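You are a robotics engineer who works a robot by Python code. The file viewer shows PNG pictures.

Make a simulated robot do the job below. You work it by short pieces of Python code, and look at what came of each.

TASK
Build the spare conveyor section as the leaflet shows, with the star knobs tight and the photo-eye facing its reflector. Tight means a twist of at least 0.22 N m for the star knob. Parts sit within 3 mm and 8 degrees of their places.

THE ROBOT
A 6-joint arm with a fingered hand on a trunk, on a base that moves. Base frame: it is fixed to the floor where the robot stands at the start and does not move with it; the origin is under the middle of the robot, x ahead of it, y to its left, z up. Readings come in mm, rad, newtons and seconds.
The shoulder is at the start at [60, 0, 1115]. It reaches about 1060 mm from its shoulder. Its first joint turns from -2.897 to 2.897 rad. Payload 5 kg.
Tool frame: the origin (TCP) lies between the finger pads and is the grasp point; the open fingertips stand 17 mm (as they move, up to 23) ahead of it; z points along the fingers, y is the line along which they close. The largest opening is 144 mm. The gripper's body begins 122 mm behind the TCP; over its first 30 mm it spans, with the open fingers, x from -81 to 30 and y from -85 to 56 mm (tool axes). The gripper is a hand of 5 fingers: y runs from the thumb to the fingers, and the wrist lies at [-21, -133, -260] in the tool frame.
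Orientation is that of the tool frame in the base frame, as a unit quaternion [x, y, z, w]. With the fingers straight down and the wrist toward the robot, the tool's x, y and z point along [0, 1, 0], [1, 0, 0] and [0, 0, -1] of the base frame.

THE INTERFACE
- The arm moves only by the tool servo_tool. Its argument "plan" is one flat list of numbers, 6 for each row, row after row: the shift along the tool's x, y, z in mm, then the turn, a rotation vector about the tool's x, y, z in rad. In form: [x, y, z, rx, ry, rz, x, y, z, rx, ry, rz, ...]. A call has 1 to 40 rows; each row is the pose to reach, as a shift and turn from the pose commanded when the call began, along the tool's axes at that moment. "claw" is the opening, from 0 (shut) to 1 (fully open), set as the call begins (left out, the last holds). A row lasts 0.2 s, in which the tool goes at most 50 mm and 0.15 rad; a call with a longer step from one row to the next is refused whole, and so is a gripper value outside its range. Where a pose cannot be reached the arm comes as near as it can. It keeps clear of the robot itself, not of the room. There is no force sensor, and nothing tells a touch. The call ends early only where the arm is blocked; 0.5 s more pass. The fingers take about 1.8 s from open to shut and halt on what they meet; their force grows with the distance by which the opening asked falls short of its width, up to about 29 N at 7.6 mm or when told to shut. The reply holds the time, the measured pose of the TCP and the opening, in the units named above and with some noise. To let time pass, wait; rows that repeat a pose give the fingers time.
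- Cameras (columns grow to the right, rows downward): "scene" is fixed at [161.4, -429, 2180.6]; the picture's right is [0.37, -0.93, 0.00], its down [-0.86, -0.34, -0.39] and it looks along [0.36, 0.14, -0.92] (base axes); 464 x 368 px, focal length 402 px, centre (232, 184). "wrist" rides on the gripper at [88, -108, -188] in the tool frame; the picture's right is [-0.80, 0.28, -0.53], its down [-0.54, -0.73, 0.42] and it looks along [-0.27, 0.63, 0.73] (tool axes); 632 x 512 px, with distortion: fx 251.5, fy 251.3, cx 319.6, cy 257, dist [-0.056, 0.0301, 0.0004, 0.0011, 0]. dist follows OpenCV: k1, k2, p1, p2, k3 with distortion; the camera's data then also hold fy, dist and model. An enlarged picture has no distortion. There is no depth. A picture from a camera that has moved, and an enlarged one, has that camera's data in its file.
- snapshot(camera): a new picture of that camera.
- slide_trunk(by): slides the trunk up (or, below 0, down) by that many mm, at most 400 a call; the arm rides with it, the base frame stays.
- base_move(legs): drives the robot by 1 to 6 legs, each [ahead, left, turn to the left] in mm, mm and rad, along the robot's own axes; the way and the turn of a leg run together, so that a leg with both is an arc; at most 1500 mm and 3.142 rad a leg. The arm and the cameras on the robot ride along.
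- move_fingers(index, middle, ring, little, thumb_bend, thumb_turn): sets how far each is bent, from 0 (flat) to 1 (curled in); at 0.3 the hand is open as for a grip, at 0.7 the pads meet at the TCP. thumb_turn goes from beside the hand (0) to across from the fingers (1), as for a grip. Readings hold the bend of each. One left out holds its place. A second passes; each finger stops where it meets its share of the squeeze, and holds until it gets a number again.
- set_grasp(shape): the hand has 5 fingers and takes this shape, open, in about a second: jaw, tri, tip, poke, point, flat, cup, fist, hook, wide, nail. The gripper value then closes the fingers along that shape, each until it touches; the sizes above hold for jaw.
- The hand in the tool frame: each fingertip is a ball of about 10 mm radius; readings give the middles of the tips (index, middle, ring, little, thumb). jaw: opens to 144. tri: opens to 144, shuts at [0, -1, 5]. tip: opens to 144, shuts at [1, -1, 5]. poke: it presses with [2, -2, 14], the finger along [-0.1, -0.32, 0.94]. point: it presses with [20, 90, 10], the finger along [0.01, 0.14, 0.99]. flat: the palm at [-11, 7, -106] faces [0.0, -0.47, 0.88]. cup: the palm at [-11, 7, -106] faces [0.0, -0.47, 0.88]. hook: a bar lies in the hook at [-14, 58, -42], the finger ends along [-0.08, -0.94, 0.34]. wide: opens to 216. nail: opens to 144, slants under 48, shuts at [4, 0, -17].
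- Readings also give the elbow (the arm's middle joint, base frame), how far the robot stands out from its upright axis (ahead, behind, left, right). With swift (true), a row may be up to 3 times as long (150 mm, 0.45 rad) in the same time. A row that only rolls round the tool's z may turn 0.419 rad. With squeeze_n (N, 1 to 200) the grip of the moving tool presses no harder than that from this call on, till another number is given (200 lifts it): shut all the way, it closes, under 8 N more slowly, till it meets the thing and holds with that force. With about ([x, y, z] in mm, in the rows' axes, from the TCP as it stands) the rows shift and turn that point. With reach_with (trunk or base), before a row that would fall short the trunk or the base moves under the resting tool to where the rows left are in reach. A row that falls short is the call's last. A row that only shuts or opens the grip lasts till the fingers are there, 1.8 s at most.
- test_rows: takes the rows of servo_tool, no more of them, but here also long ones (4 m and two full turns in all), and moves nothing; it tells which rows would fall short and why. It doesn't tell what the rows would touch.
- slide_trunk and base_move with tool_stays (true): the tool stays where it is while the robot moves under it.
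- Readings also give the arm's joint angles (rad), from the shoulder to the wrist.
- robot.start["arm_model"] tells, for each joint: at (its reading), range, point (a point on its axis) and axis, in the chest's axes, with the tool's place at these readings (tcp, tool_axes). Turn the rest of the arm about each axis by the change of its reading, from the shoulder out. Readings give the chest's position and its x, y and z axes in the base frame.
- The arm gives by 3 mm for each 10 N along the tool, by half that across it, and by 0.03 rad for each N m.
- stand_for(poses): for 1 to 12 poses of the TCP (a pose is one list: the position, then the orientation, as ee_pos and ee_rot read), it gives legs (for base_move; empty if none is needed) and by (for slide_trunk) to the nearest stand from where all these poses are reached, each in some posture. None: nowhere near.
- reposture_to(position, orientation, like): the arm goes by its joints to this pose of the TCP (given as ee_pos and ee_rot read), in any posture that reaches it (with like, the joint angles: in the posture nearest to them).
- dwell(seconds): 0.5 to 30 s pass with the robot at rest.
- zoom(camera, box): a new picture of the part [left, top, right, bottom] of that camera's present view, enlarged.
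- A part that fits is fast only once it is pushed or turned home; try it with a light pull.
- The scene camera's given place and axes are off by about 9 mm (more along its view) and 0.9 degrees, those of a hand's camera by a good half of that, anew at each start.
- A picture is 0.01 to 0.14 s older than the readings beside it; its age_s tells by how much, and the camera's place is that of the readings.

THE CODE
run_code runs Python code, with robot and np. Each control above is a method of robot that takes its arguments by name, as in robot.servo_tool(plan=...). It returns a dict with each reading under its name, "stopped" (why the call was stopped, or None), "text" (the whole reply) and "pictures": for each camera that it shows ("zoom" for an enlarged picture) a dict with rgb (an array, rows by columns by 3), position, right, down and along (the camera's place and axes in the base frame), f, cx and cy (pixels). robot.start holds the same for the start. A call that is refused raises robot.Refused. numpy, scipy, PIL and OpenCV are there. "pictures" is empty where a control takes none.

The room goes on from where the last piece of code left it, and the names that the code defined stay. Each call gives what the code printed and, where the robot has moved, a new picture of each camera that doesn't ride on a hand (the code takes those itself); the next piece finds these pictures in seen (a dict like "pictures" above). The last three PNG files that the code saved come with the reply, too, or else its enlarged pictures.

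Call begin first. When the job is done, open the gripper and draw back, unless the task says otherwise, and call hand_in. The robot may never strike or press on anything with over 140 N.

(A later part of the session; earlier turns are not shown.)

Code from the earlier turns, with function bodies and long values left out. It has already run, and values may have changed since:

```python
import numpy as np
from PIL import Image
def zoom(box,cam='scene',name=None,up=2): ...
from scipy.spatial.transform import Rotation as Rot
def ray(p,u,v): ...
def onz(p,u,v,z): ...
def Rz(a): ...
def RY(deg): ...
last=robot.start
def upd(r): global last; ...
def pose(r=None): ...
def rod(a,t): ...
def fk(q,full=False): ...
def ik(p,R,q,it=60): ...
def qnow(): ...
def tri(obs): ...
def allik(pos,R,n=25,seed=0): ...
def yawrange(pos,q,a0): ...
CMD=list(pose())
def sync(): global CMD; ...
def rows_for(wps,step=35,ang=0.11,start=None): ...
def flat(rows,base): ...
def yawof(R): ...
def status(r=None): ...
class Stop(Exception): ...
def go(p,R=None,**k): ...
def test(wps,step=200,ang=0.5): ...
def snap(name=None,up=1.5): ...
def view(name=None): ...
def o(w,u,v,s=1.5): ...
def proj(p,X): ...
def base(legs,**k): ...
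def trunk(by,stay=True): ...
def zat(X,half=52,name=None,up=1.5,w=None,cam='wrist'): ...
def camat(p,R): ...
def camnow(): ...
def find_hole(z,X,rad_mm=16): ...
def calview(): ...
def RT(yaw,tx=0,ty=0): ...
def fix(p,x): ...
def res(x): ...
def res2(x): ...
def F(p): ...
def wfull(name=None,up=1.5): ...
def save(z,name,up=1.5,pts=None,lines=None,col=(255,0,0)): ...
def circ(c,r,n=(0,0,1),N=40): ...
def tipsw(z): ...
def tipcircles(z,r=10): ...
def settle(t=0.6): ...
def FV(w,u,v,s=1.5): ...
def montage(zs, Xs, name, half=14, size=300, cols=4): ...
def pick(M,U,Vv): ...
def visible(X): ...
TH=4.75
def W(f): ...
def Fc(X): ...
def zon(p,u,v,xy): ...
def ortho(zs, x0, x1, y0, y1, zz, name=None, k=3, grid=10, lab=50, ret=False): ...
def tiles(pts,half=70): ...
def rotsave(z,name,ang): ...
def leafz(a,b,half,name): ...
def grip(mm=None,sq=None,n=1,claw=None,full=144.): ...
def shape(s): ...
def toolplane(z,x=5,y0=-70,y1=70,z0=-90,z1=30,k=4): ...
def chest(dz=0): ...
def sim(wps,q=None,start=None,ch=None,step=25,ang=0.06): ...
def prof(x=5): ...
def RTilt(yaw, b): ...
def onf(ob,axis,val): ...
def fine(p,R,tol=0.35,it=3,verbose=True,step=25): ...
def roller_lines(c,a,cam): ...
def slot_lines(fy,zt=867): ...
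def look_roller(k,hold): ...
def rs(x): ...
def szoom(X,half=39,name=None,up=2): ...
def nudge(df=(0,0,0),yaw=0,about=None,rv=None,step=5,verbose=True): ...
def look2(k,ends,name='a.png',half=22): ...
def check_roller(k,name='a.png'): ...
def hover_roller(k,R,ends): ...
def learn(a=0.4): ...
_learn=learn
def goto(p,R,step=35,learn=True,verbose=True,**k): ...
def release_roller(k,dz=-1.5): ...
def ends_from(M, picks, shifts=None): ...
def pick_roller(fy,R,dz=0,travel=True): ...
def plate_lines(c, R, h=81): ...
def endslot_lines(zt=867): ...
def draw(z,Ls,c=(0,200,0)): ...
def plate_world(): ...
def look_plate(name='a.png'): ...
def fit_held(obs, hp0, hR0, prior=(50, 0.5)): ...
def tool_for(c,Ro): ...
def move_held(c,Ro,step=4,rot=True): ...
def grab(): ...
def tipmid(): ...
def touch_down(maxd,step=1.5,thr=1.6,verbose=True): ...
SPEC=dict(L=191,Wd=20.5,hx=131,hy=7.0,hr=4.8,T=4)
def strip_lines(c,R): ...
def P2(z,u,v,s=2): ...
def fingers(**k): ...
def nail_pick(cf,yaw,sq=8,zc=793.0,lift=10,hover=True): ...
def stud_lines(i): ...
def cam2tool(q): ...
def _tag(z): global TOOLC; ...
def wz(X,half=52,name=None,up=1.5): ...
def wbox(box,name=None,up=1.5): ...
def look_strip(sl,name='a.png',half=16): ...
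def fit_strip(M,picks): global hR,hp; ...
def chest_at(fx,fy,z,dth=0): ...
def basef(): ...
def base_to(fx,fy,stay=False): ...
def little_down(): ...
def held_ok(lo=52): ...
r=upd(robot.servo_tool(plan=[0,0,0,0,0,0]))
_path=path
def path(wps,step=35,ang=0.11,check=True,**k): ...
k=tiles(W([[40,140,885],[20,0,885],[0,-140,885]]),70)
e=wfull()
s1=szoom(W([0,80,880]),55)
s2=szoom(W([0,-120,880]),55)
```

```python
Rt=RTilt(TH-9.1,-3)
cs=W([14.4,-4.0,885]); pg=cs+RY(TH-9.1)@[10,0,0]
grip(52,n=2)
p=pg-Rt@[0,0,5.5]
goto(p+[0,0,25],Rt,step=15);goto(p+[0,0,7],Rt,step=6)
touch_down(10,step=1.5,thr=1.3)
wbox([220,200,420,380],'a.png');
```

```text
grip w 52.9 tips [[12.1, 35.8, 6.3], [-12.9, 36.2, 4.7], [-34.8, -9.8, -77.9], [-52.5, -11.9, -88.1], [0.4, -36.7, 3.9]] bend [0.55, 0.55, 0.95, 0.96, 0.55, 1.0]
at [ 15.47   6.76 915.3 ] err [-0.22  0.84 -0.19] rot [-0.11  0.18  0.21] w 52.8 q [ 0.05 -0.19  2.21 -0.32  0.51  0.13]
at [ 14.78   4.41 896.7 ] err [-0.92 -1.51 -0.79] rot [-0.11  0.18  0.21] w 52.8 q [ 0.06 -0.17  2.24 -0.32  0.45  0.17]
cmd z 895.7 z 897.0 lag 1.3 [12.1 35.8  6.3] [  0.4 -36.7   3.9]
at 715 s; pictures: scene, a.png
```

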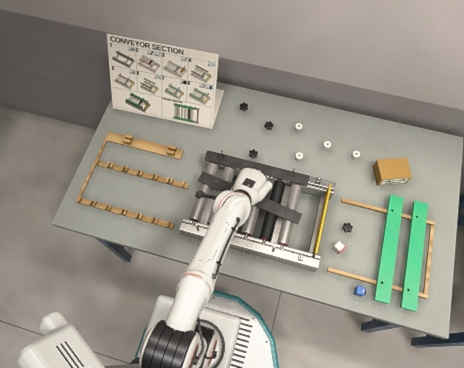

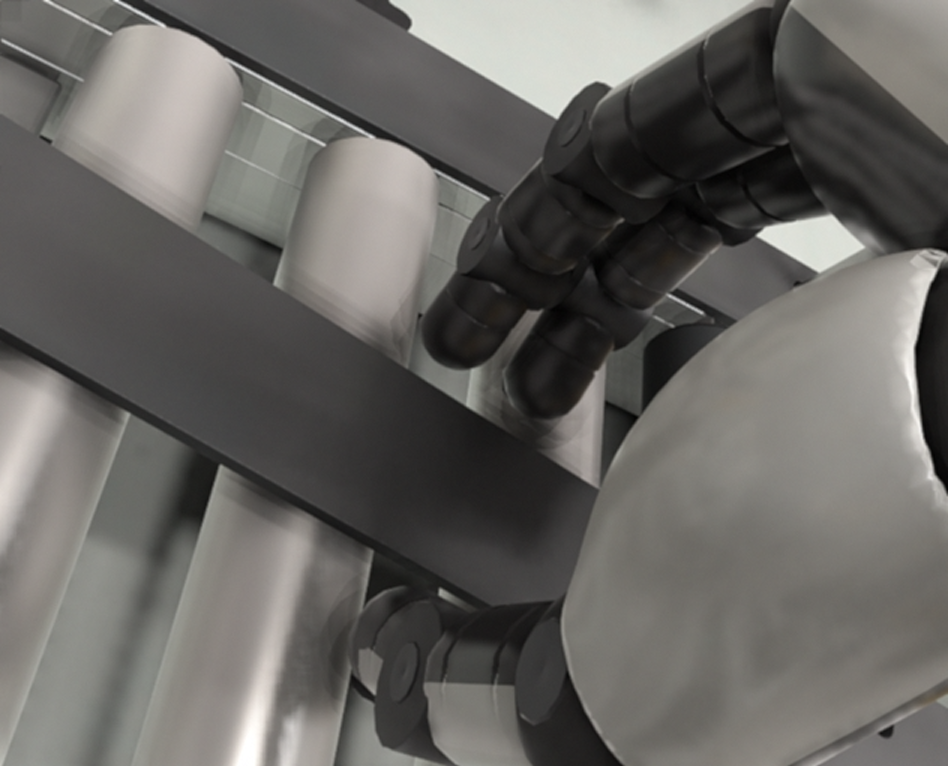

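```python
touch_down(7.5,step=1.5,thr=2.3)
wbox([220,200,420,380],'a.png');
```

```text
cmd z 894.2 z 893.8 lag -0.4 [12.1 35.8  6.3] [  0.4 -36.7   3.9]
cmd z 892.7 z 891.7 lag -1.0 [12.1 35.8  6.3] [ -1.2 -37.2   3.5]
cmd z 891.2 z 890.9 lag -0.3 [12.1 35.8  6.3] [ -1.4 -36.1   3.9]
cmd z 889.7 z 890.5 lag 0.8 [12.1 35.8  6.3] [ -0.6 -37.9   3.9]
cmd z 888.2 z 892.3 lag 4.1 [12.1 35.8  6.3] [ -0.6 -37.9   3.9]
at 720 s; pictures: scene, a.png
```

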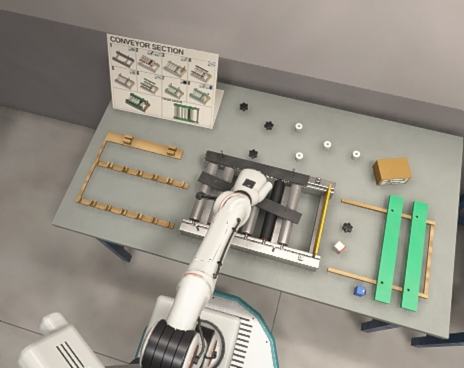

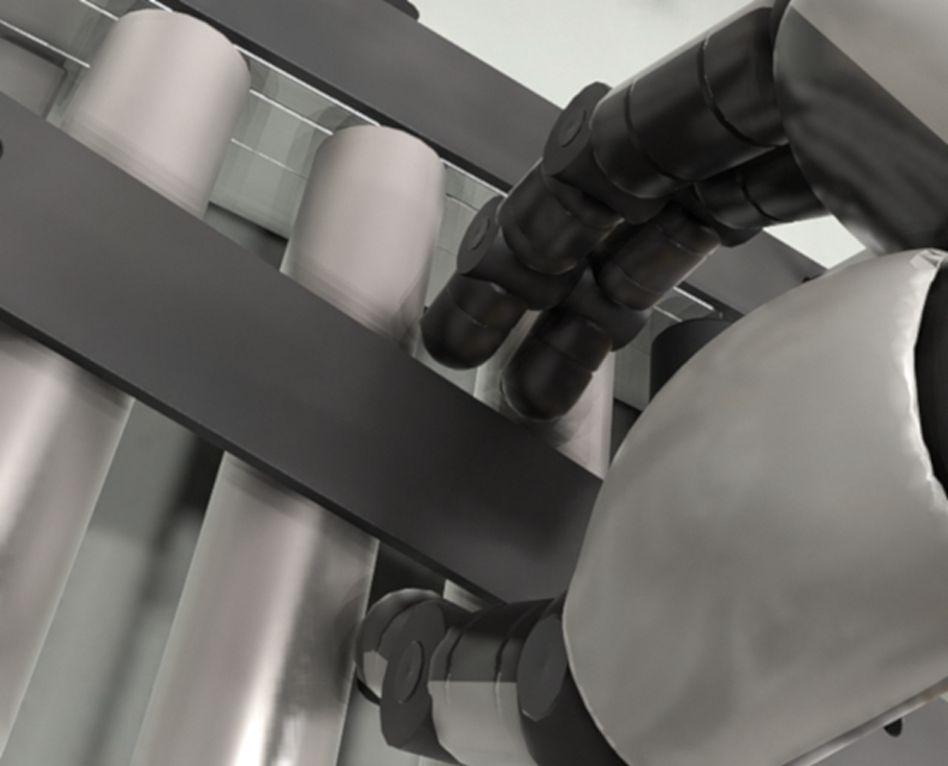

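```python
nudge([0,0,2.3],verbose=False)
grip(0,sq=12,n=5)
go(CMD[0]+[0,0,15],step=4);settle(2);print(last['fingertips'])
p,R=pose();hp=np.array([-10,0,5.5]);hR=Rot.from_euler('x',3,degrees=True).as_matrix()
z=wbox([50,130,540,470]);c,R=plate_world();save(z,'a.png',up=2,lines=strip_lines(c,R))
```

```text
grip w 39.2 tips [[12.2, 28.8, 4.3], [-12.6, 29.3, 4.3], [-34.6, -9.2, -91.2], [-52.4, -9.5, -98.3], [0.0, -27.7, 3.5]] bend [0.6, 0.6, 1.0, 1.0, 0.59, 1.0]
t 724.5 p [ 636.1 -267.   906.4] yaw -4.1 err [-0.18  0.05  0.92] [0.01 0.18 0.13] w 37.7 q [ 0.06 -0.18  2.23 -0.31  0.47  0.15] chest z 957.6 
[[11.4, 29.0, 5.6], [-11.9, 29.0, 6.4], [-35.5, -6.2, -93.4], [-52.4, -8.4, -100.4], [0.0, -27.7, 3.5]]
at 726 s; pictures: scene, a.png
```

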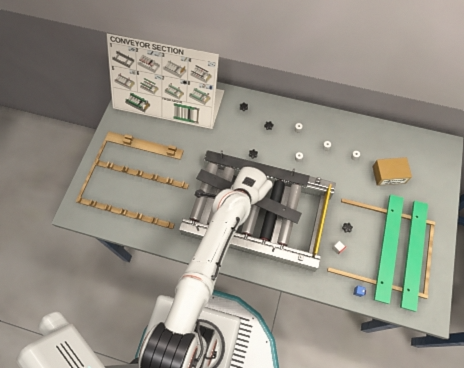

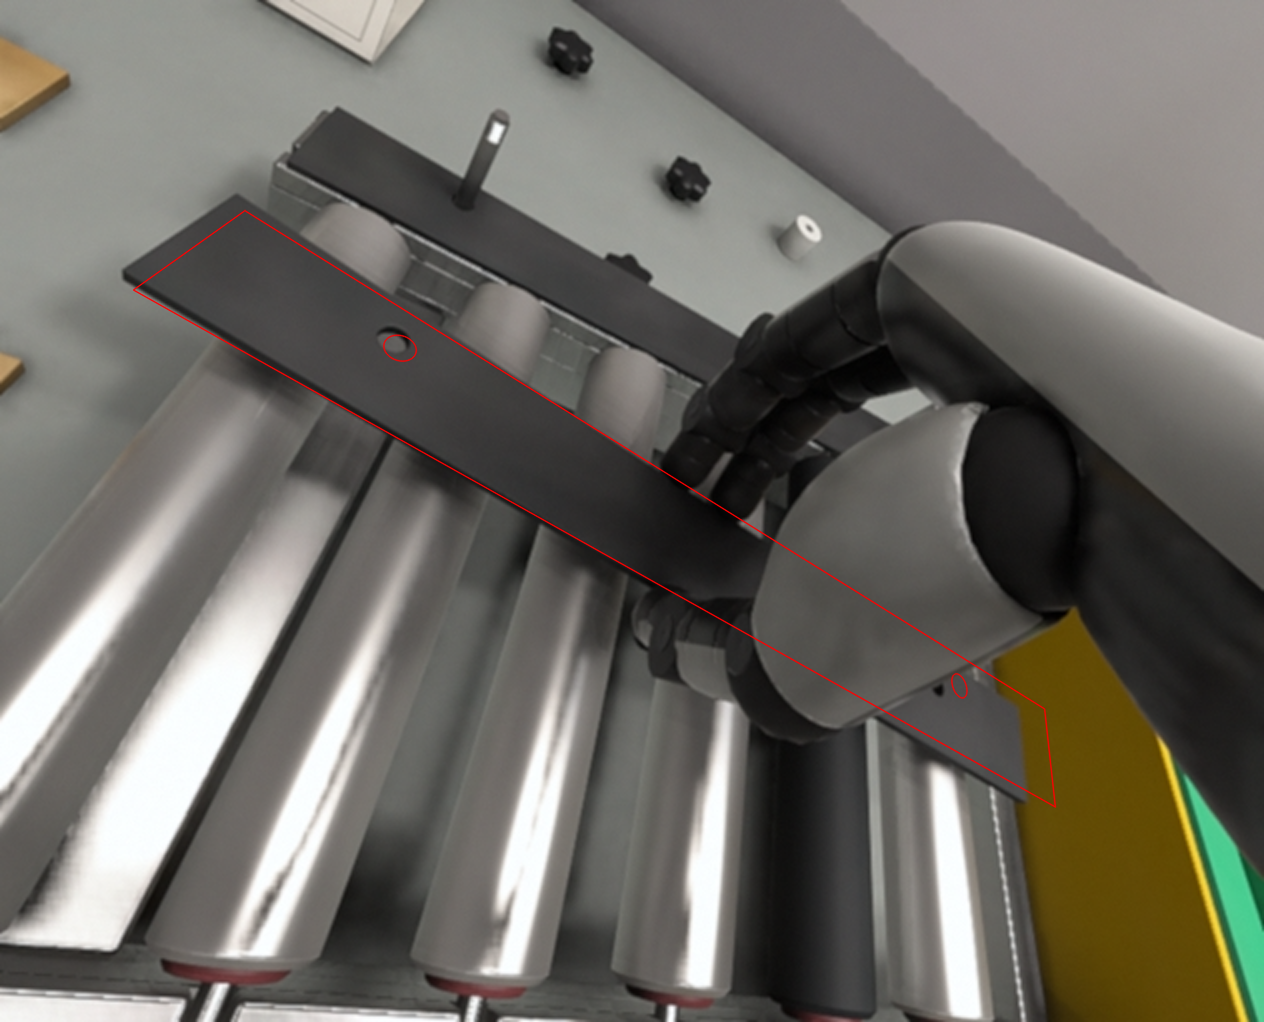

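```python
hp,hR=fit_held([((190.7,20.5,0),P2(z,238,194)),((190.7,-20.5,0),P2(z,123,271)),((131,7,0),P2(z,393,339)),((-190.7,20.5,0),P2(z,1019,706)),((-190.7,-20.5,0),P2(z,1026,798))],hp,hR,prior=(3,0.5))
go(CMD[0]+[0,0,15],step=4);settle(1)
z0=wbox([50,130,540,470]);settle(4);z1=wbox([50,130,540,470])
ims=[]
for q in (z0,z1):
    p,R=q['tool'];ims.append(draw(q,strip_lines(p+R@hp,R@hR),(255,0,0))['rgb'][50:450])
Image.fromarray(np.vstack(ims)).resize((948,1200)).save('a.png')
```

```text
res [-0.2  -0.09 -0.07  0.43  0.51 -0.29 -0.27 -0.6   0.2   0.73]
held [-8.16  1.13  6.12] [ 2.94  2.32 -0.36]
t 727.7 p [ 635.6 -268.1  920.3] yaw -4.1 err [-0.68 -1.05 -0.18] [0.09 0.26 0.13] w 37.3 q [ 0.06 -0.2   2.2  -0.3   0.52  0.11] chest z 957.6
at 733 s; pictures: scene, a.png
```

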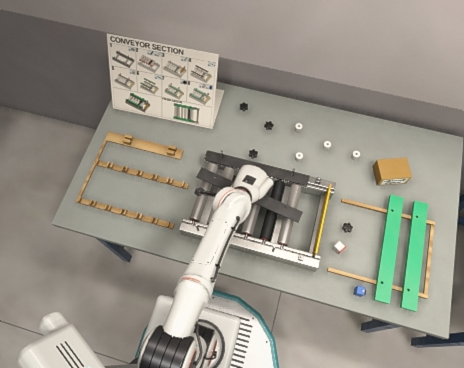

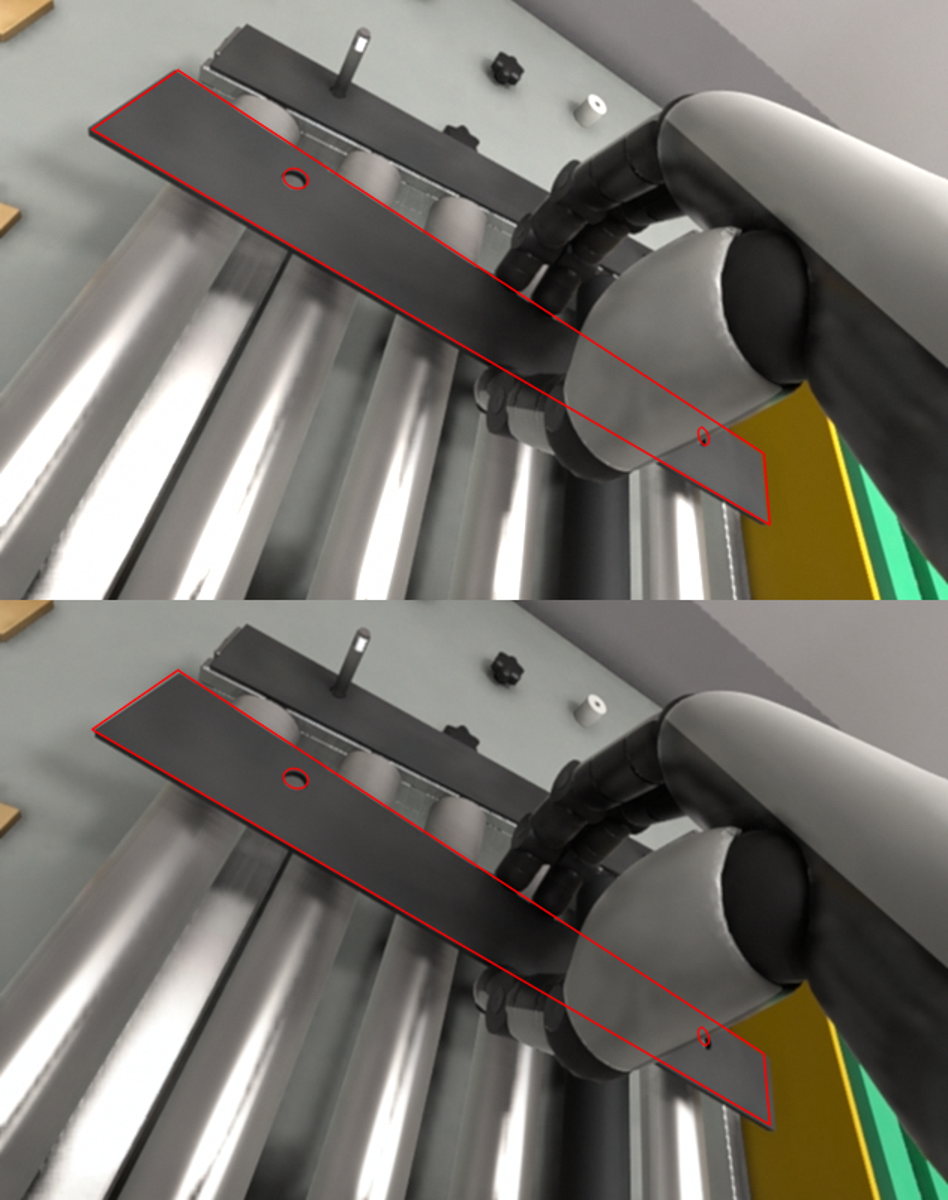

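```python
def TF(f,yaw): return tool_for(W(f),RY(TH+yaw))
w2=[TF([10,-5,945],-9),TF([-10,0,945],-45),TF([-40,0,945],-90),TF([-55,0,945],-135),TF([-70,0,945],-179)]
ok,Qs,mx=sim(w2+[TF([-136,0,943],-180),TF([-136,0,872],-180)]);print(ok,mx,Qs.min(0),Qs.max(0))
for w_ in w2:
    path([w_],step=8,ang=0.03,verbose=False);held_ok(53)
settle();_learn()
goto(*TF([-136.3,0,943],-180),step=8,ang=0.03);held_ok(53)
M=look_strip((3,2))
```

```text
True 0.13315848592072724 [-0.26 -0.24  1.48 -1.27  0.52  0.11] [ 0.06  0.36  2.2  -0.3   2.67  2.3 ]
gap 36.4
Traceback (most recent call last):
  File "code115", line 5, in <module>
    path([w_],step=8,ang=0.03,verbose=False);held_ok(53)
                                             ~~~~~~~^^^^
  File "code106", line 2, in held_ok
    t=np.array(last['fingertips']);g=t[0,1]-t[4,1];print('gap %.1f'%g); assert g>lo
                                                                               ^^^^
AssertionError
at 734 s; pictures: scene
```

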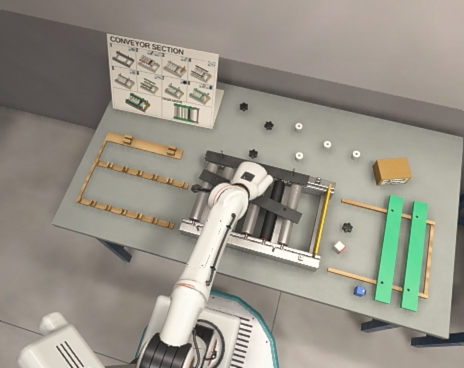

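```python
print(last['text'])
grip(60,n=2)
goto(W([-10,-60,970]),RY(TH-9))
k=tiles(W([[40,140,885],[20,0,885],[0,-140,885]]),70);e=wfull()
s1=szoom(W([0,80,880]),55);s2=szoom(W([0,-120,880]),55)
Image.fromarray(np.vstack([ortho([s1,s2],-60,90,-230,220,885,k=3),ortho([e]+k,-60,90,-230,220,885,k=3)])).save('a.png')
```

```text
t: 734.0
ee_pos: [629.5, -270.4, 950.8]
ee_rot: [0.735, 0.677, 0.003, 0.03]
width: 16.3
shape: tri
bend: [0.64, 0.66, 0.95, 0.96, 0.66, 1.0]
fingertips: [[11.7, 18.9, 5.8], [-12.4, 18.0, 6.1], [-34.5, -10.3, -78.9], [-51.0, -12.2, -88.3], [-0.2, -17.5, 3.8]]
joint angles: [0.037, -0.236, 0.0, 2.159, -0.401, 0.63, 0.136]
elbow: [88.8, -296.0, 1308.3]
joints allow a turn about the tool's z of: [3.84, 0.0]
trunk travel left (down, up): [-367.0, 223.0]
robot x, y, heading: [68.6, -302.7, 0.101]
stands out: [630.0, 319.0, 319.0, 319.0]
chest position: [71.5, -299.4, 957.6]
chest axes: [[0.9949, 0.1013, -0.0005], [-0.1013, 0.9949, -0.0004], [0.0004, 0.0004, 1.0]]
grip w 57.5 tips [[11.9, 40.0, 6.3], [-13.1, 40.1, 6.0], [-34.5, -10.3, -78.9], [-51.0, -12.2, -88.3], [0.1, -41.3, 4.3]] bend [0.53, 0.53, 0.95, 0.96, 0.54, 1.0]
at [-11.81 -60.71 971.9 ] err [-1.81 -0.71  1.9 ] rot [ 0.07 -0.09  0.28] w 57.5 q [ 0.25 -0.25  2.11 -0.11  0.74 -0.32]
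at 737 s; pictures: scene, a.png
```

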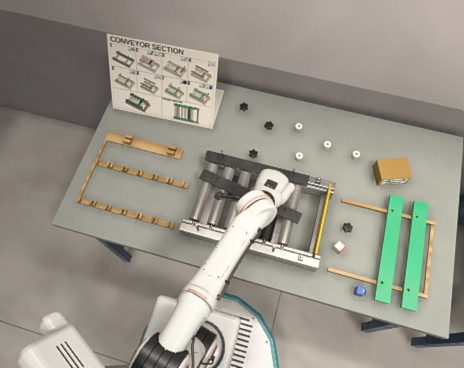

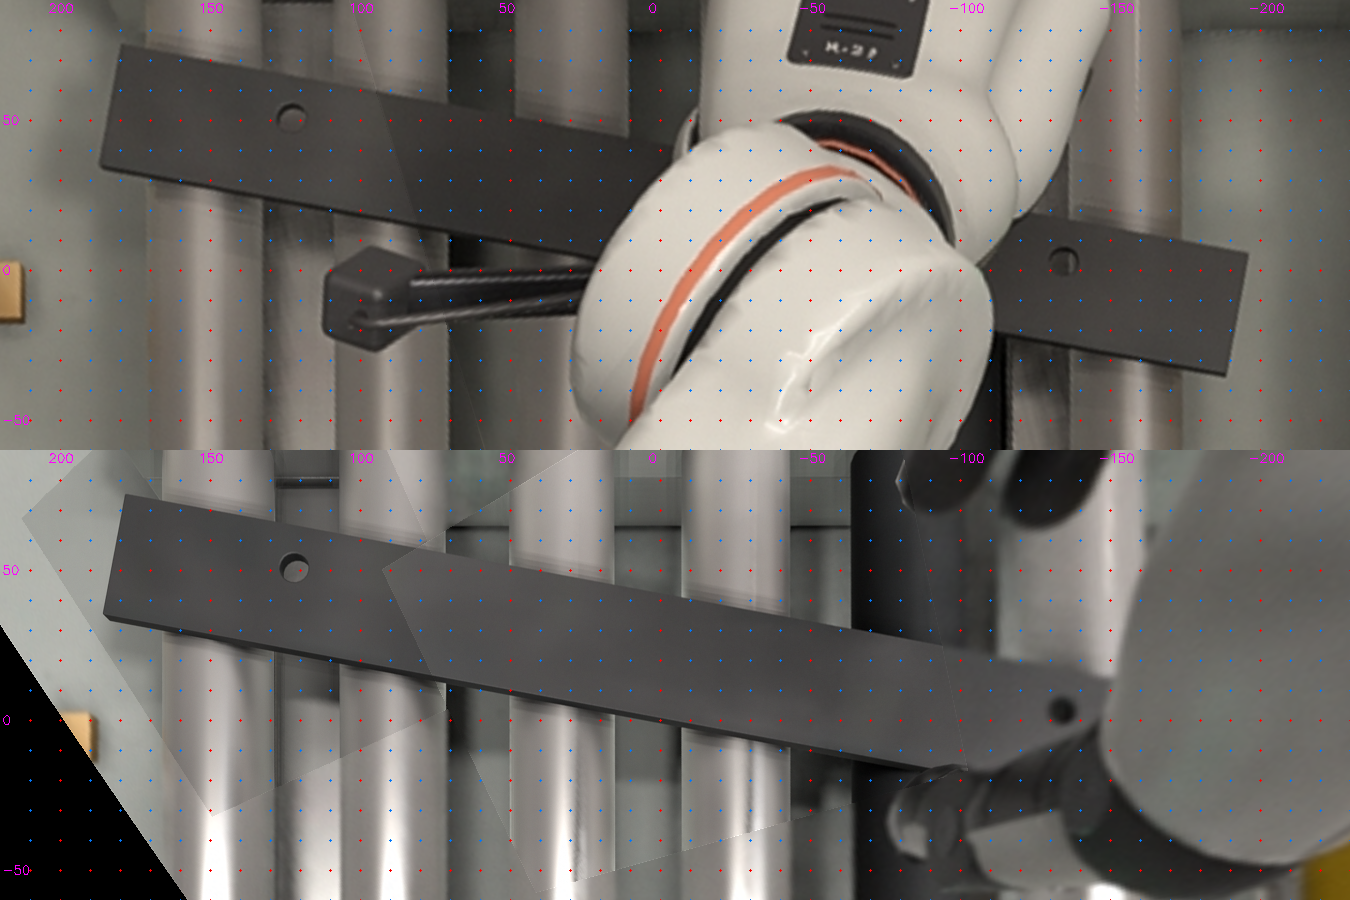

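```python
shape('tip');grip(52,n=2)
Ru=RY(TH-188.5)
wps=[(W([-40,0,945]),RY(TH-30)),(W([-50,0,935]),RY(TH-90)),(W([-50,0,930]),RY(TH-150)),(W([-30,0,930]),Ru),(W([21,0.5,915]),Ru)]
ok,Qs,mx=sim(wps+[(W([21,0.5,882]),Ru),(W([21,0.5,925]),Ru),(W([-50,0,942]),Ru),(W([-50,0,942]),RY(TH-100)),(W([-50,0,942]),RY(TH-40)),(W([-136,0,942]),RY(TH)),(W([-136,0,875]),RY(TH))]);print(ok,mx,Qs.min(0),Qs.max(0))
path(wps);goto(W([21,0.5,905]),Ru,step=10)
z=wbox([50,130,540,470],'b.png')
ortho([z],-60,90,-230,220,885,'a.png',k=3);
```

```text
tip 143.4 [[1.2, 82.2, 3.9], [-12.2, -5.2, -62.0], [-34.5, -10.3, -78.9], [-51.0, -12.2, -88.3], [-0.5, -81.8, 3.3]] [0.3, 0.91, 0.95, 0.96, 0.3, 0.97]
grip w 53.8 tips [[0.2, 35.7, 4.6], [-12.8, -5.4, -66.9], [-34.5, -10.3, -78.9], [-52.1, -10.4, -88.4], [0.0, -36.6, 4.0]] bend [0.55, 0.93, 0.95, 0.96, 0.55, 1.0]
False 0.15675008276262387 [-0.24 -0.65  1.15 -1.17  0.67 -0.51] [0.25 0.63 2.56 0.05 2.72 2.28]
t 747.9 p [ 642.1 -270.4  914.1] yaw 176.0 err [-0.23  0.98 -0.9 ] [ 0.01  0.32 -0.22] w 54.0 q [ 0.05  0.62  1.16 -1.05  2.68  2.14] chest z 957.3 
at [ 21.8    0.72 906.  ] err [0.8  0.22 1.  ] rot [ 0.02  0.16 -0.14] w 54.0 q [ 0.05  0.63  1.17 -1.    2.63  2.19]
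at 749 s; pictures: scene, b.png, a.png
```

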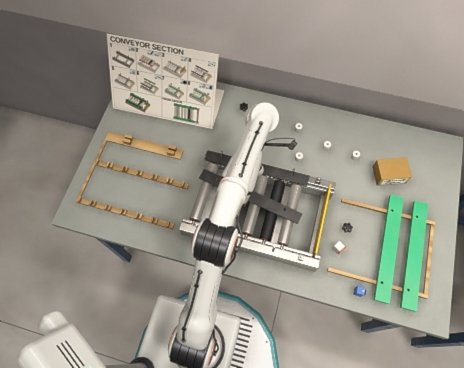

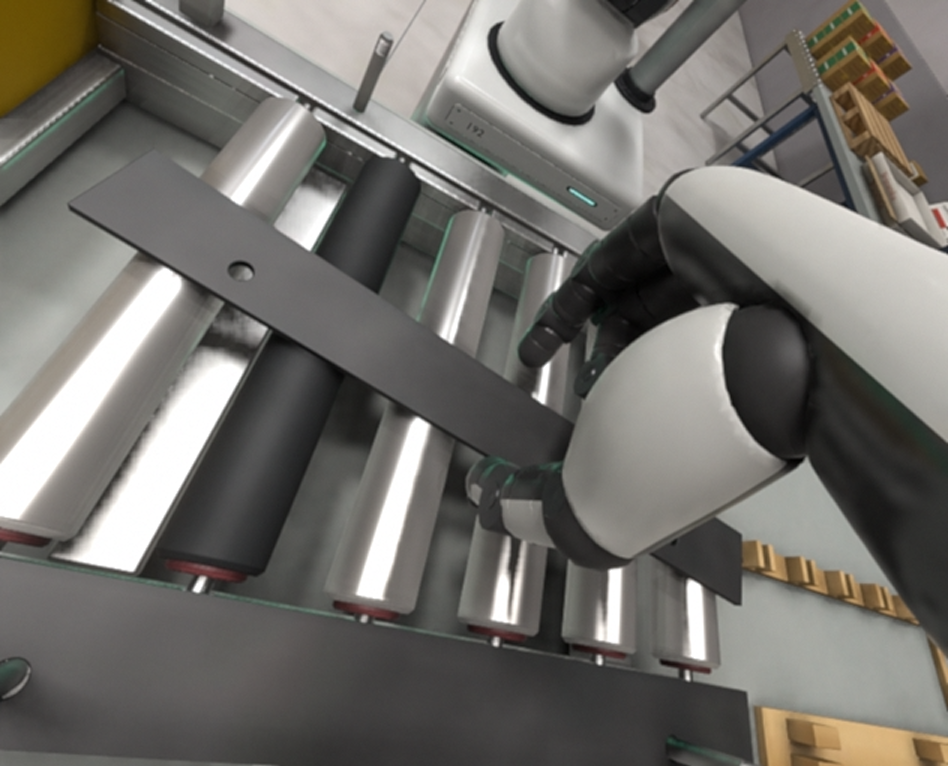

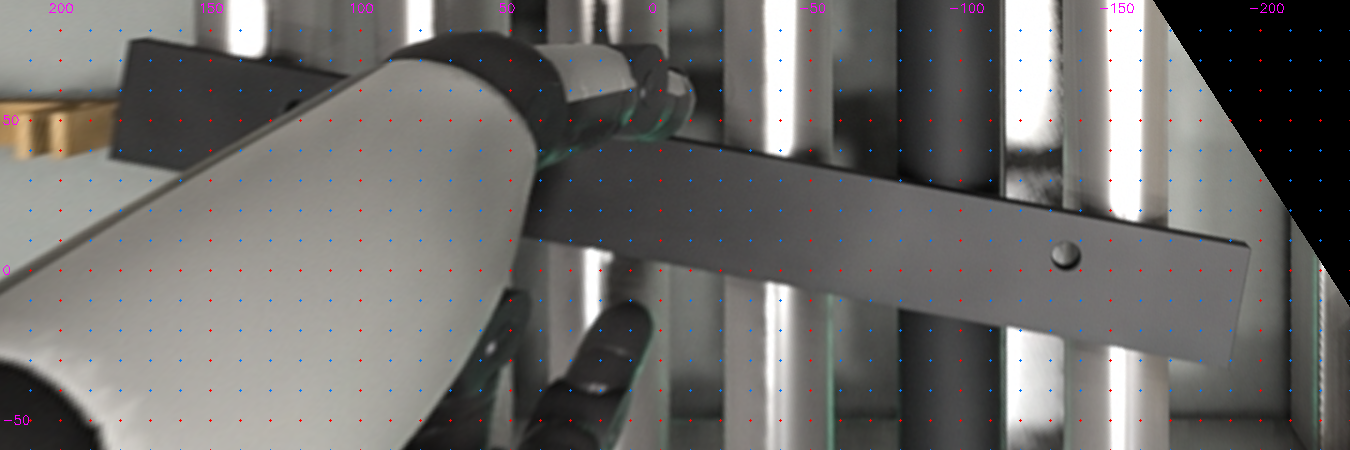

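```python
full=[(W([21,0.5,882]),Ru),(W([15,0.5,925]),Ru),(W([-60,0,942]),Ru),(W([-80,0,942]),RY(TH-100)),(W([-60,0,942]),RY(TH-40)),(W([-136,0,942]),RY(TH)),(W([-136,0,875]),RY(TH))]
for bx,by,cz in ((-580,17,957),(-600,17,957),(-580,17,1000),(-600,17,1000),(-553,17,1020),(-570,17,1020),(-590,17,1020),(-553,17,1050),(-580,17,1050)):
    ch=chest_at(bx,by,cz);q,ok0=ik(ch[1].T@(CMD[0]-ch[0]),ch[1].T@CMD[1],qnow(),200)
    ok,Qs,mx=sim(full,q,CMD,ch);print(bx,by,cz,ok0,ok,round(mx,2),Qs.min(0),Qs.max(0))
```

```text
-580 17 957 True False 0.16 [ 0.05  0.72  1.01 -1.16  2.65  2.04] [ 0.05  0.73  1.05 -1.02  2.8   2.17]
-600 17 957 False False 0 [-0.01  0.77  0.92 -1.2   2.86 -3.  ] [-0.01  0.77  0.92 -1.2   2.86 -3.  ]
-580 17 1000 True False 0.17 [-0.25 -0.51  1.08 -1.12  0.46 -0.48] [0.18 0.76 2.56 0.13 2.61 2.35]
-600 17 1000 True True 0.17 [-0.23 -0.45  0.95 -1.12  0.36 -0.5 ] [0.17 0.83 2.54 0.21 2.75 2.31]
-553 17 1020 True False 0.18 [-0.26 -0.55  1.26 -1.1   0.56 -0.12] [ 0.13  0.69  2.56 -0.15  2.41  2.43]
-570 17 1020 True False 0.19 [-0.25 -0.52  1.17 -1.11  0.54 -0.47] [0.19 0.74 2.55 0.07 2.47 2.41]
-590 17 1020 True False 0.19 [-0.24 -0.45  1.05 -1.11  0.46 -0.47] [0.17 0.81 2.54 0.13 2.57 2.38]
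-553 17 1050 True False 0.14 [-0.26 -0.41  1.29 -1.1   0.52  0.66] [ 0.05  0.72  2.55 -0.66  2.3   2.49]
-580 17 1050 True False 0.22 [-0.25 -0.43  1.14 -1.1   0.41 -0.27] [0.15 0.81 2.56 0.01 2.4  2.46]
at 749 s; pictures: none, as the robot has not moved
```

```python
full=[(W([21,0.5,882]),Ru),(W([15,0.5,925]),Ru),(W([-40,0,940]),Ru),(W([-50,0,940]),RY(TH-110)),(W([-10,0,940]),RY(TH-40)),(W([0,0,940]),RY(TH))]
ok,Qs,mx=sim(full);print(ok,mx,Qs.min(0),Qs.max(0))
grip(49,n=2)
goto(W([21.8,0.3,893]),Ru,step=5)
nudge([0,0,-5]);touch_down(6,step=2,thr=2.3)
wbox([220,200,420,380],'a.png');
```

```text
True 0.14052292888471227 [-0.24 -0.24  1.17 -1.17  0.65 -0.38] [ 0.14  0.63  2.18 -0.03  2.69  2.28]
grip w 45.6 tips [[-0.4, 34.5, 6.4], [-12.2, -6.0, -67.3], [-34.5, -10.3, -78.9], [-51.0, -11.2, -87.3], [-0.5, -34.8, 4.3]] bend [0.56, 0.93, 0.95, 0.96, 0.57, 1.0]
at [ 22.66   0.24 892.3 ] err [ 0.86 -0.06 -0.7 ] rot [ 0.02  0.16 -0.14] w 47.0 q [ 0.05  0.64  1.19 -0.95  2.56  2.23]
moved [ 0.67  0.85 -4.3 ] [0. 0. 0.] at [ 23.33   1.09 888.  ] lag [1.19 0.81 0.28] w 47.0
cmd z 885.7 z 885.6 lag -0.1 [-0.1 34.1  4.5] [  0.3 -35.9   3.6]
cmd z 883.7 z 883.2 lag -0.5 [-0.3 34.   6.7] [  0.3 -35.9   3.6]
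cmd z 881.7 z 880.5 lag -1.2 [ 0.6 33.5  4.8] [  0.3 -35.9   3.6]
at 756 s; pictures: scene, a.png
```

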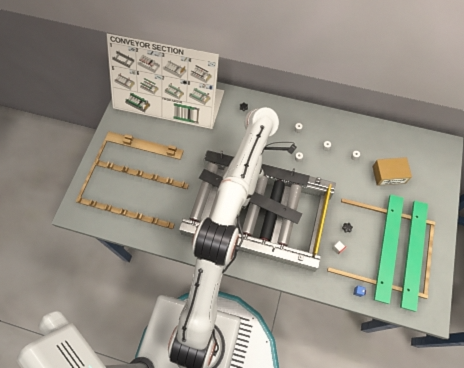

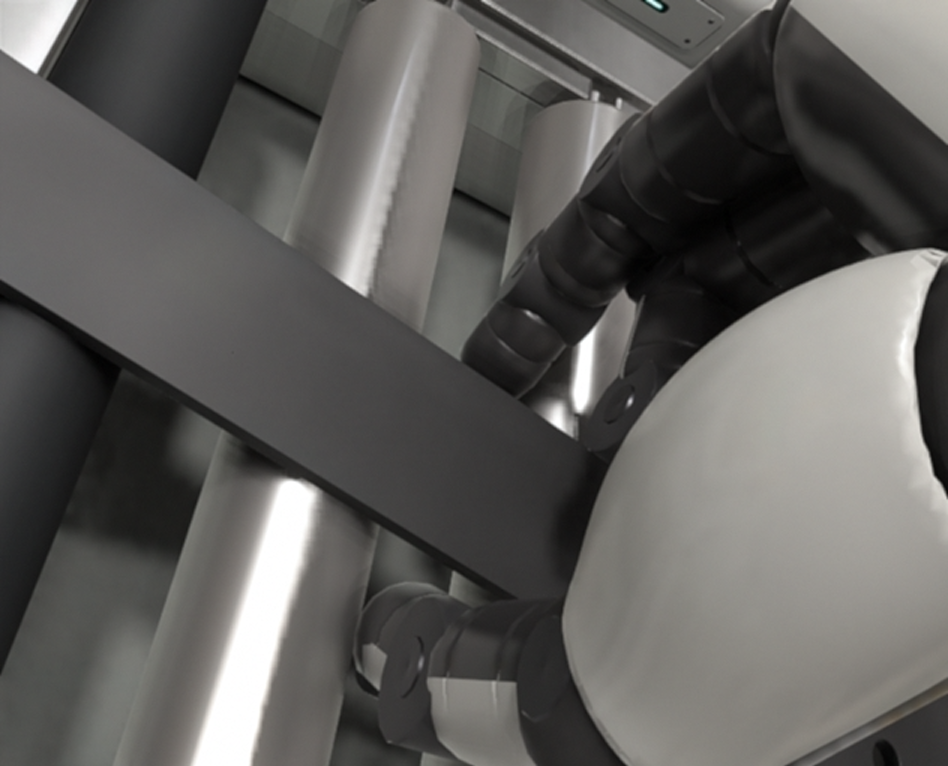

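```python
grip(0,sq=10,n=5)
go(CMD[0]+[0,0,10],step=4);print(last['fingertips'])
for i in range(45):
    r=upd(robot.move_fingers(little=0.74,ring=0.755));t=r['fingertips']
    if t[2][2]>-15 or t[0][1]-t[4][1]<50: break
print(i,r['bend'],t)
hp=np.array([5,0,-4.]);hR=Rz(np.pi)
z=wbox([50,130,540,470]);c,R=plate_world();save(z,'a.png',up=2,lines=strip_lines(c,R))
```

```text
grip w 37.2 tips [[0.1, 27.0, 5.5], [-11.9, -5.9, -80.4], [-34.9, -9.4, -91.0], [-50.8, -8.2, -99.3], [-0.4, -27.1, 2.9]] bend [0.61, 1.0, 1.0, 1.0, 0.6, 1.0]
t 758.9 p [ 643.1 -272.4  891. ] yaw 175.9 err [-0.38 -0.89 -0.72] [-0.   -0.06 -0.24] w 37.1 q [ 0.05  0.63  1.2  -0.95  2.55  2.24] chest z 957.3 
[[0.1, 27.0, 5.5], [-12.0, -3.5, -82.7], [-36.3, -6.8, -92.5], [-52.8, -8.0, -100.3], [-0.4, -27.1, 2.9]]
14 [0.6, 1.0, 0.76, 0.79, 0.6, 1.0] [[0.3, 27.3, 5.1], [-12.0, -3.5, -82.7], [-36.3, -7.5, -14.4], [-50.9, -8.7, -40.0], [-0.4, -25.4, 4.5]]
at 773 s; pictures: scene, a.png
```

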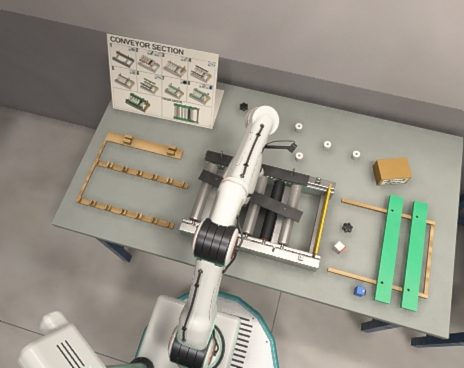

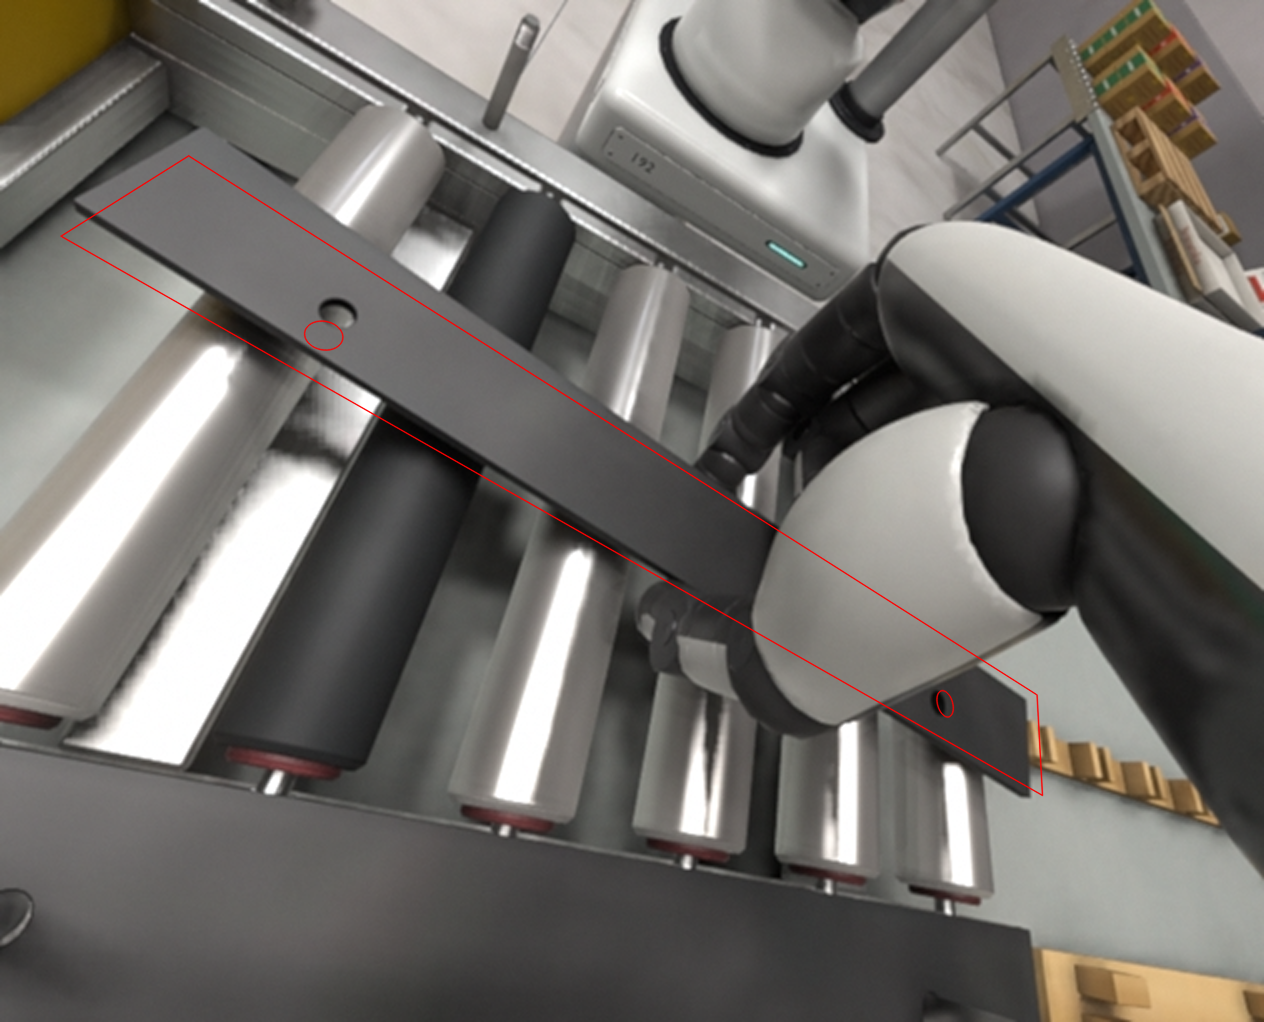

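```python
SPEC['hy']=-7.0
hp,hR=fit_held([((190.7,20.5,0),P2(z,202,127)),((190.7,-20.5,0),P2(z,75,203)),((131,-7,0),P2(z,337,314)),((-190.7,20.5,0),P2(z,1025,699)),((-190.7,-20.5,0),P2(z,1030,794))],np.array([5,0,-4.]),np.eye(3),prior=(3,0.5))
go(CMD[0]+[0,0,10],step=4,verbose=False);settle(1)
z0=wbox([50,130,540,470])
R_=CMD[1].copy();p_=CMD[0].copy()
go(p_,Rz(0.17)@R_,ang=0.04,verbose=False);go(p_,R_,ang=0.04,verbose=False);settle(3)
z1=wbox([50,130,540,470]);print(last['fingertips'])
ims=[]
for q in (z0,z1):
    p,R=q['tool'];ims.append(draw(q,strip_lines(p+R@hp,R@hR),(255,0,0))['rgb'][40:450])
Image.fromarray(np.vstack(ims)).resize((948,1230)).save('a.png')
```

```text
res [ 0.47  0.23 -0.43 -0.19  0.    0.25  0.06 -0.8  -0.22  0.79]
held [ 5.53  2.15 -5.6 ] [0.71 2.23 0.81]
[[0.3, 27.3, 5.1], [-12.0, -3.5, -82.7], [-36.3, -7.5, -14.4], [-50.9, -8.7, -40.0], [-0.4, -25.4, 4.5]]
at 780 s; pictures: scene, a.png
```

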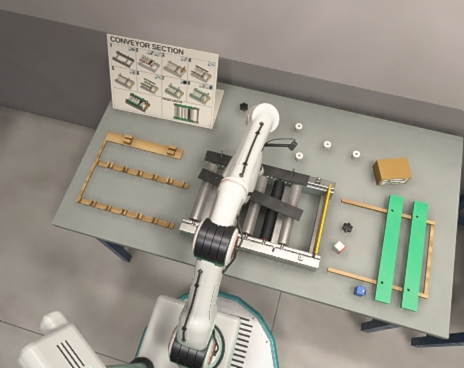

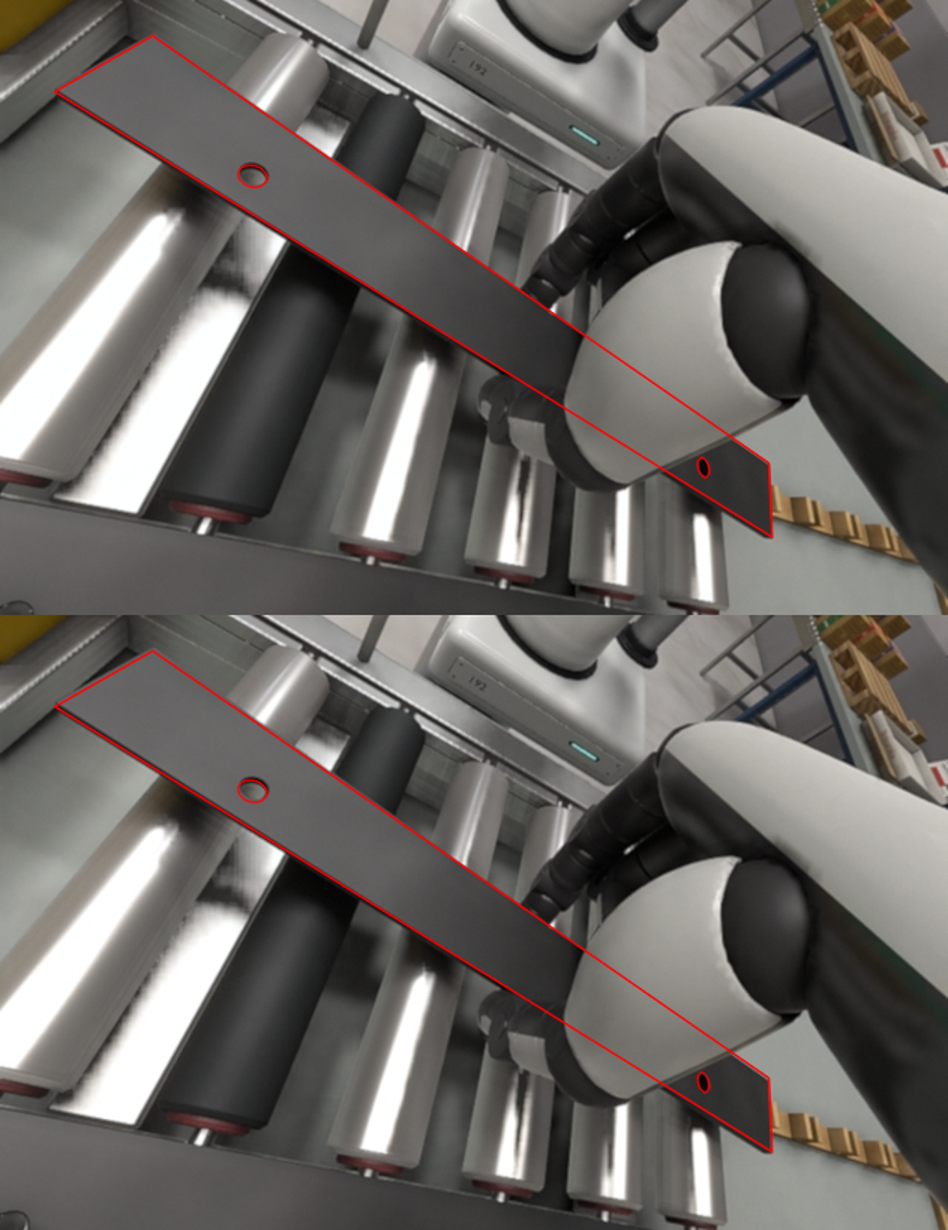

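```python
w2=[TF([10,0,925],-188),TF([-30,0,943],-188),TF([-50,0,943],-150),TF([-50,0,943],-110),TF([-30,0,943],-70),TF([-10,0,943],-35),TF([0,0,943],0)]
ok,Qs,mx=sim(w2);print(ok,mx,Qs.min(0),Qs.max(0))
for w_ in w2:
    path([w_],step=7,ang=0.035,verbose=False);held_ok(50)
go(*TF([0,0,905],0),step=6);held_ok(50)
z=wbox([50,130,540,470]);c,R=plate_world();save(z,'a.png',up=2,lines=strip_lines(c,R))
```

```text
True 0.1406404277631274 [-0.25 -0.25  1.18 -1.18  0.62 -0.37] [ 0.13  0.63  2.19 -0.07  2.68  2.19]
gap 52.7
gap 52.7
gap 52.7
gap 52.7
gap 52.7
gap 52.7
gap 52.7
t 805.7 p [ 618.6 -279.4  900.8] yaw 5.2 err [-1.32  0.14  1.21] [ 0.2  -0.41 -0.36] w 37.1 q [ 0.13 -0.19  2.24 -0.02  0.5  -0.34] chest z 958.0 
gap 52.7
at 806 s; pictures: scene, a.png
```

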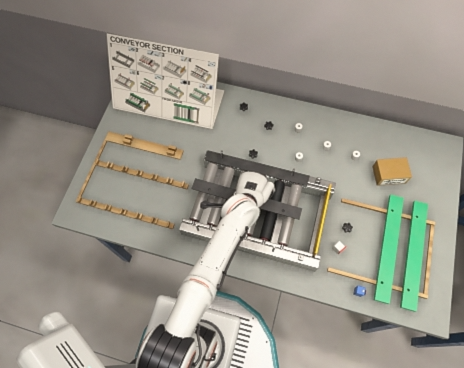

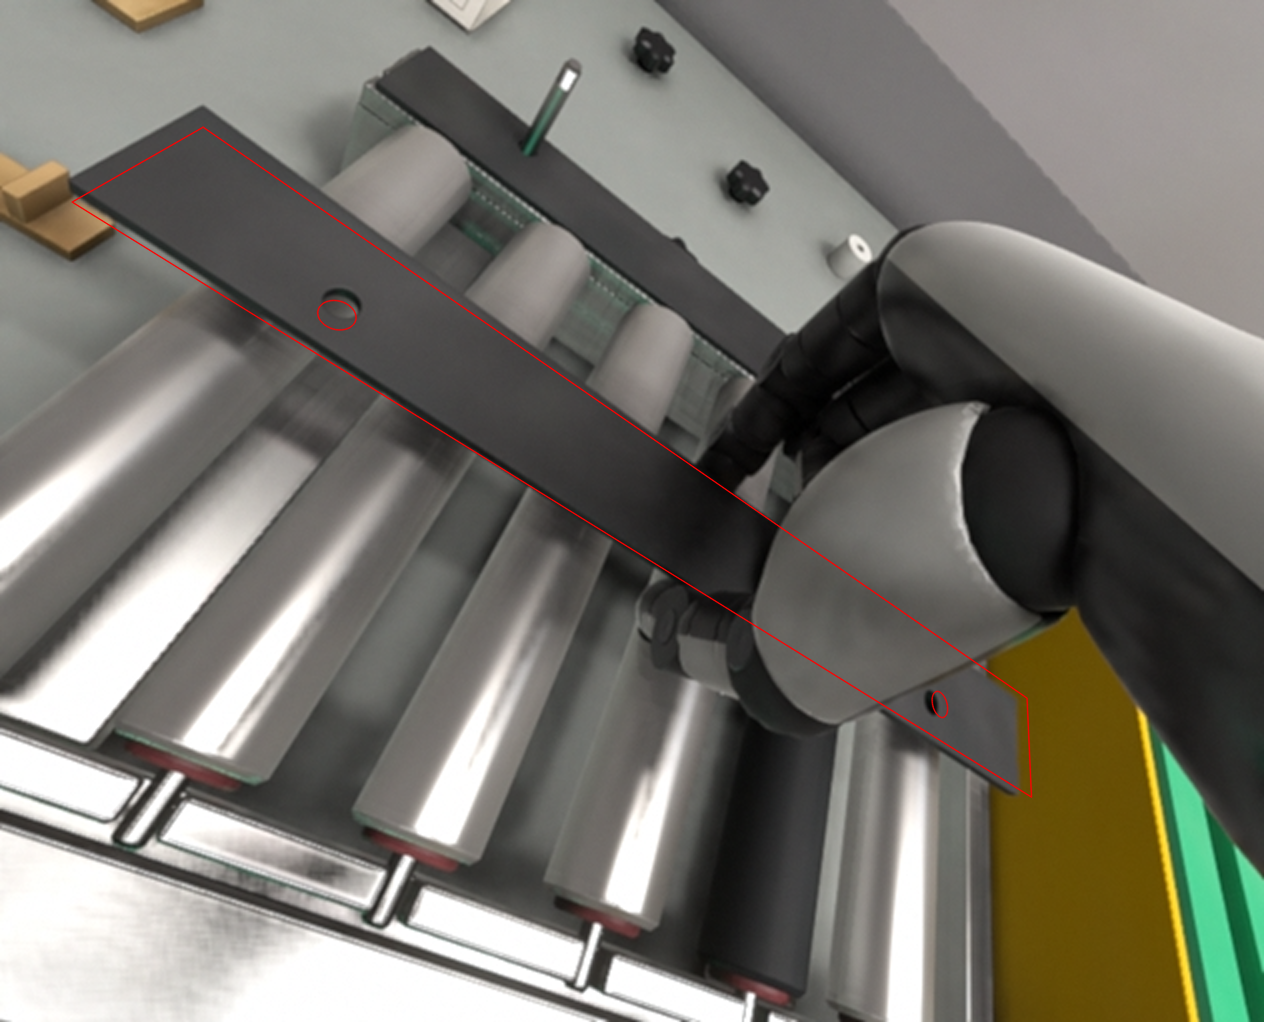

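```python
import inspect
print(SPEC,hp,pose(),basef())
```

```text
{'L': 190.7, 'Wd': 20.5, 'hx': 131, 'hy': -7.0, 'hr': 4.8, 'T': 4} [ 5.53  2.15 -5.6 ] (array([ 618.6, -279.4,  900.8]), array([[-0.09,  1.  ,  0.02],
       [ 1.  ,  0.09, -0.03],
       [-0.04,  0.02, -1.  ]])) [-553.35   16.8 ]
at 806 s; pictures: none, as the robot has not moved
```

```python
held_ok()
base_to(-630,17,stay=True); sync(); held_ok()
print(Fc(pose()[0]),qnow())
w=[TF([0,0,943],0),TF([-136.3,0,943],0)]
ok,Qs,mx=sim(w+[TF([-136.3,0,880],0)]);print(ok,mx,Qs[-1])
```

```text
gap 52.7
[-7.6, -305.8, 0.102] None
t 807.9 p [ 619.1 -279.3  899. ] yaw 5.3 err [0. 0. 0.] [0. 0. 0.] w 37.1 q [ 0.11  0.02  2.02 -0.05  0.51 -0.3 ] chest z 958.1 
base [-629.54   20.02]
gap 52.7
[ -2.8   -5.47 899.  ] [ 0.11  0.02  2.02 -0.05  0.51 -0.3 ]
True 0.07099497233971813 [ 0.16 -0.34  2.43  0.05  0.46 -0.41]
at 808 s; pictures: scene
```

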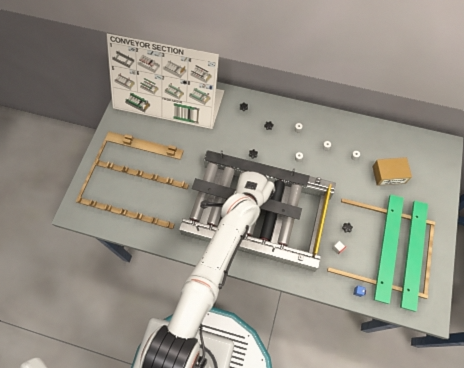

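```python
path([TF([0,0,945],0)],step=8,ang=0.02);held_ok()
path([TF([-136.3,0,945],0)],step=10,ang=0.02);settle(0.8);held_ok()
print(Fc(plate_world()[0]))
M=look_strip((2,3))
```

```text
t 809.6 p [ 621.2 -280.1  939.5] yaw 5.7 err [ 1.28 -0.56 -0.09] [-0.15  0.07  0.12] w 37.4 q [ 0.11 -0.01  1.96 -0.09  0.63 -0.33] chest z 958.1 
gap 52.7
t 813.0 p [ 484.2 -292.1  939.7] yaw 5.7 err [ 0.11 -1.27  0.11] [ 0.02 -0.08  0.12] w 36.9 q [ 0.15 -0.41  2.32 -0.06  0.67 -0.41] chest z 957.4 
gap 52.0
Traceback (most recent call last):
  File "code125", line 2, in <module>
    path([TF([-136.3,0,945],0)],step=10,ang=0.02);settle(0.8);held_ok()
                                                              ~~~~~~~^^
  File "code106", line 2, in held_ok
    t=np.array(last['fingertips']);g=t[0,1]-t[4,1];print('gap %.1f'%g); assert g>lo
                                                                               ^^^^
AssertionError
at 814 s; pictures: scene
```

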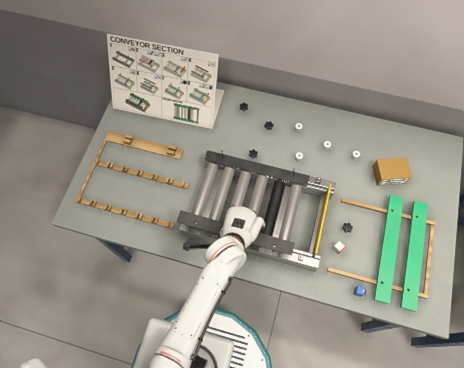

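```python
print(last['fingertips'],last['bend'])
print(Fc(plate_world()[0]))
M=look_strip((2,3))
```

```text
[[0.3, 27.3, 5.1], [-12.0, -3.5, -82.7], [-36.8, -5.9, -13.6], [-50.9, -8.7, -40.0], [0.0, -24.7, 2.8]] [0.61, 1.0, 0.76, 0.79, 0.61, 1.0]
[-136.2    -1.18  945.2 ]
tool spread [0. 0. 0.]
holes [-143.54  130.42  944.02] [-143.36 -131.58  944.3 ] studs [-143.2  131.7  923.3] [-142.7 -130.7  923.3]
at 814 s; pictures: a.png
```

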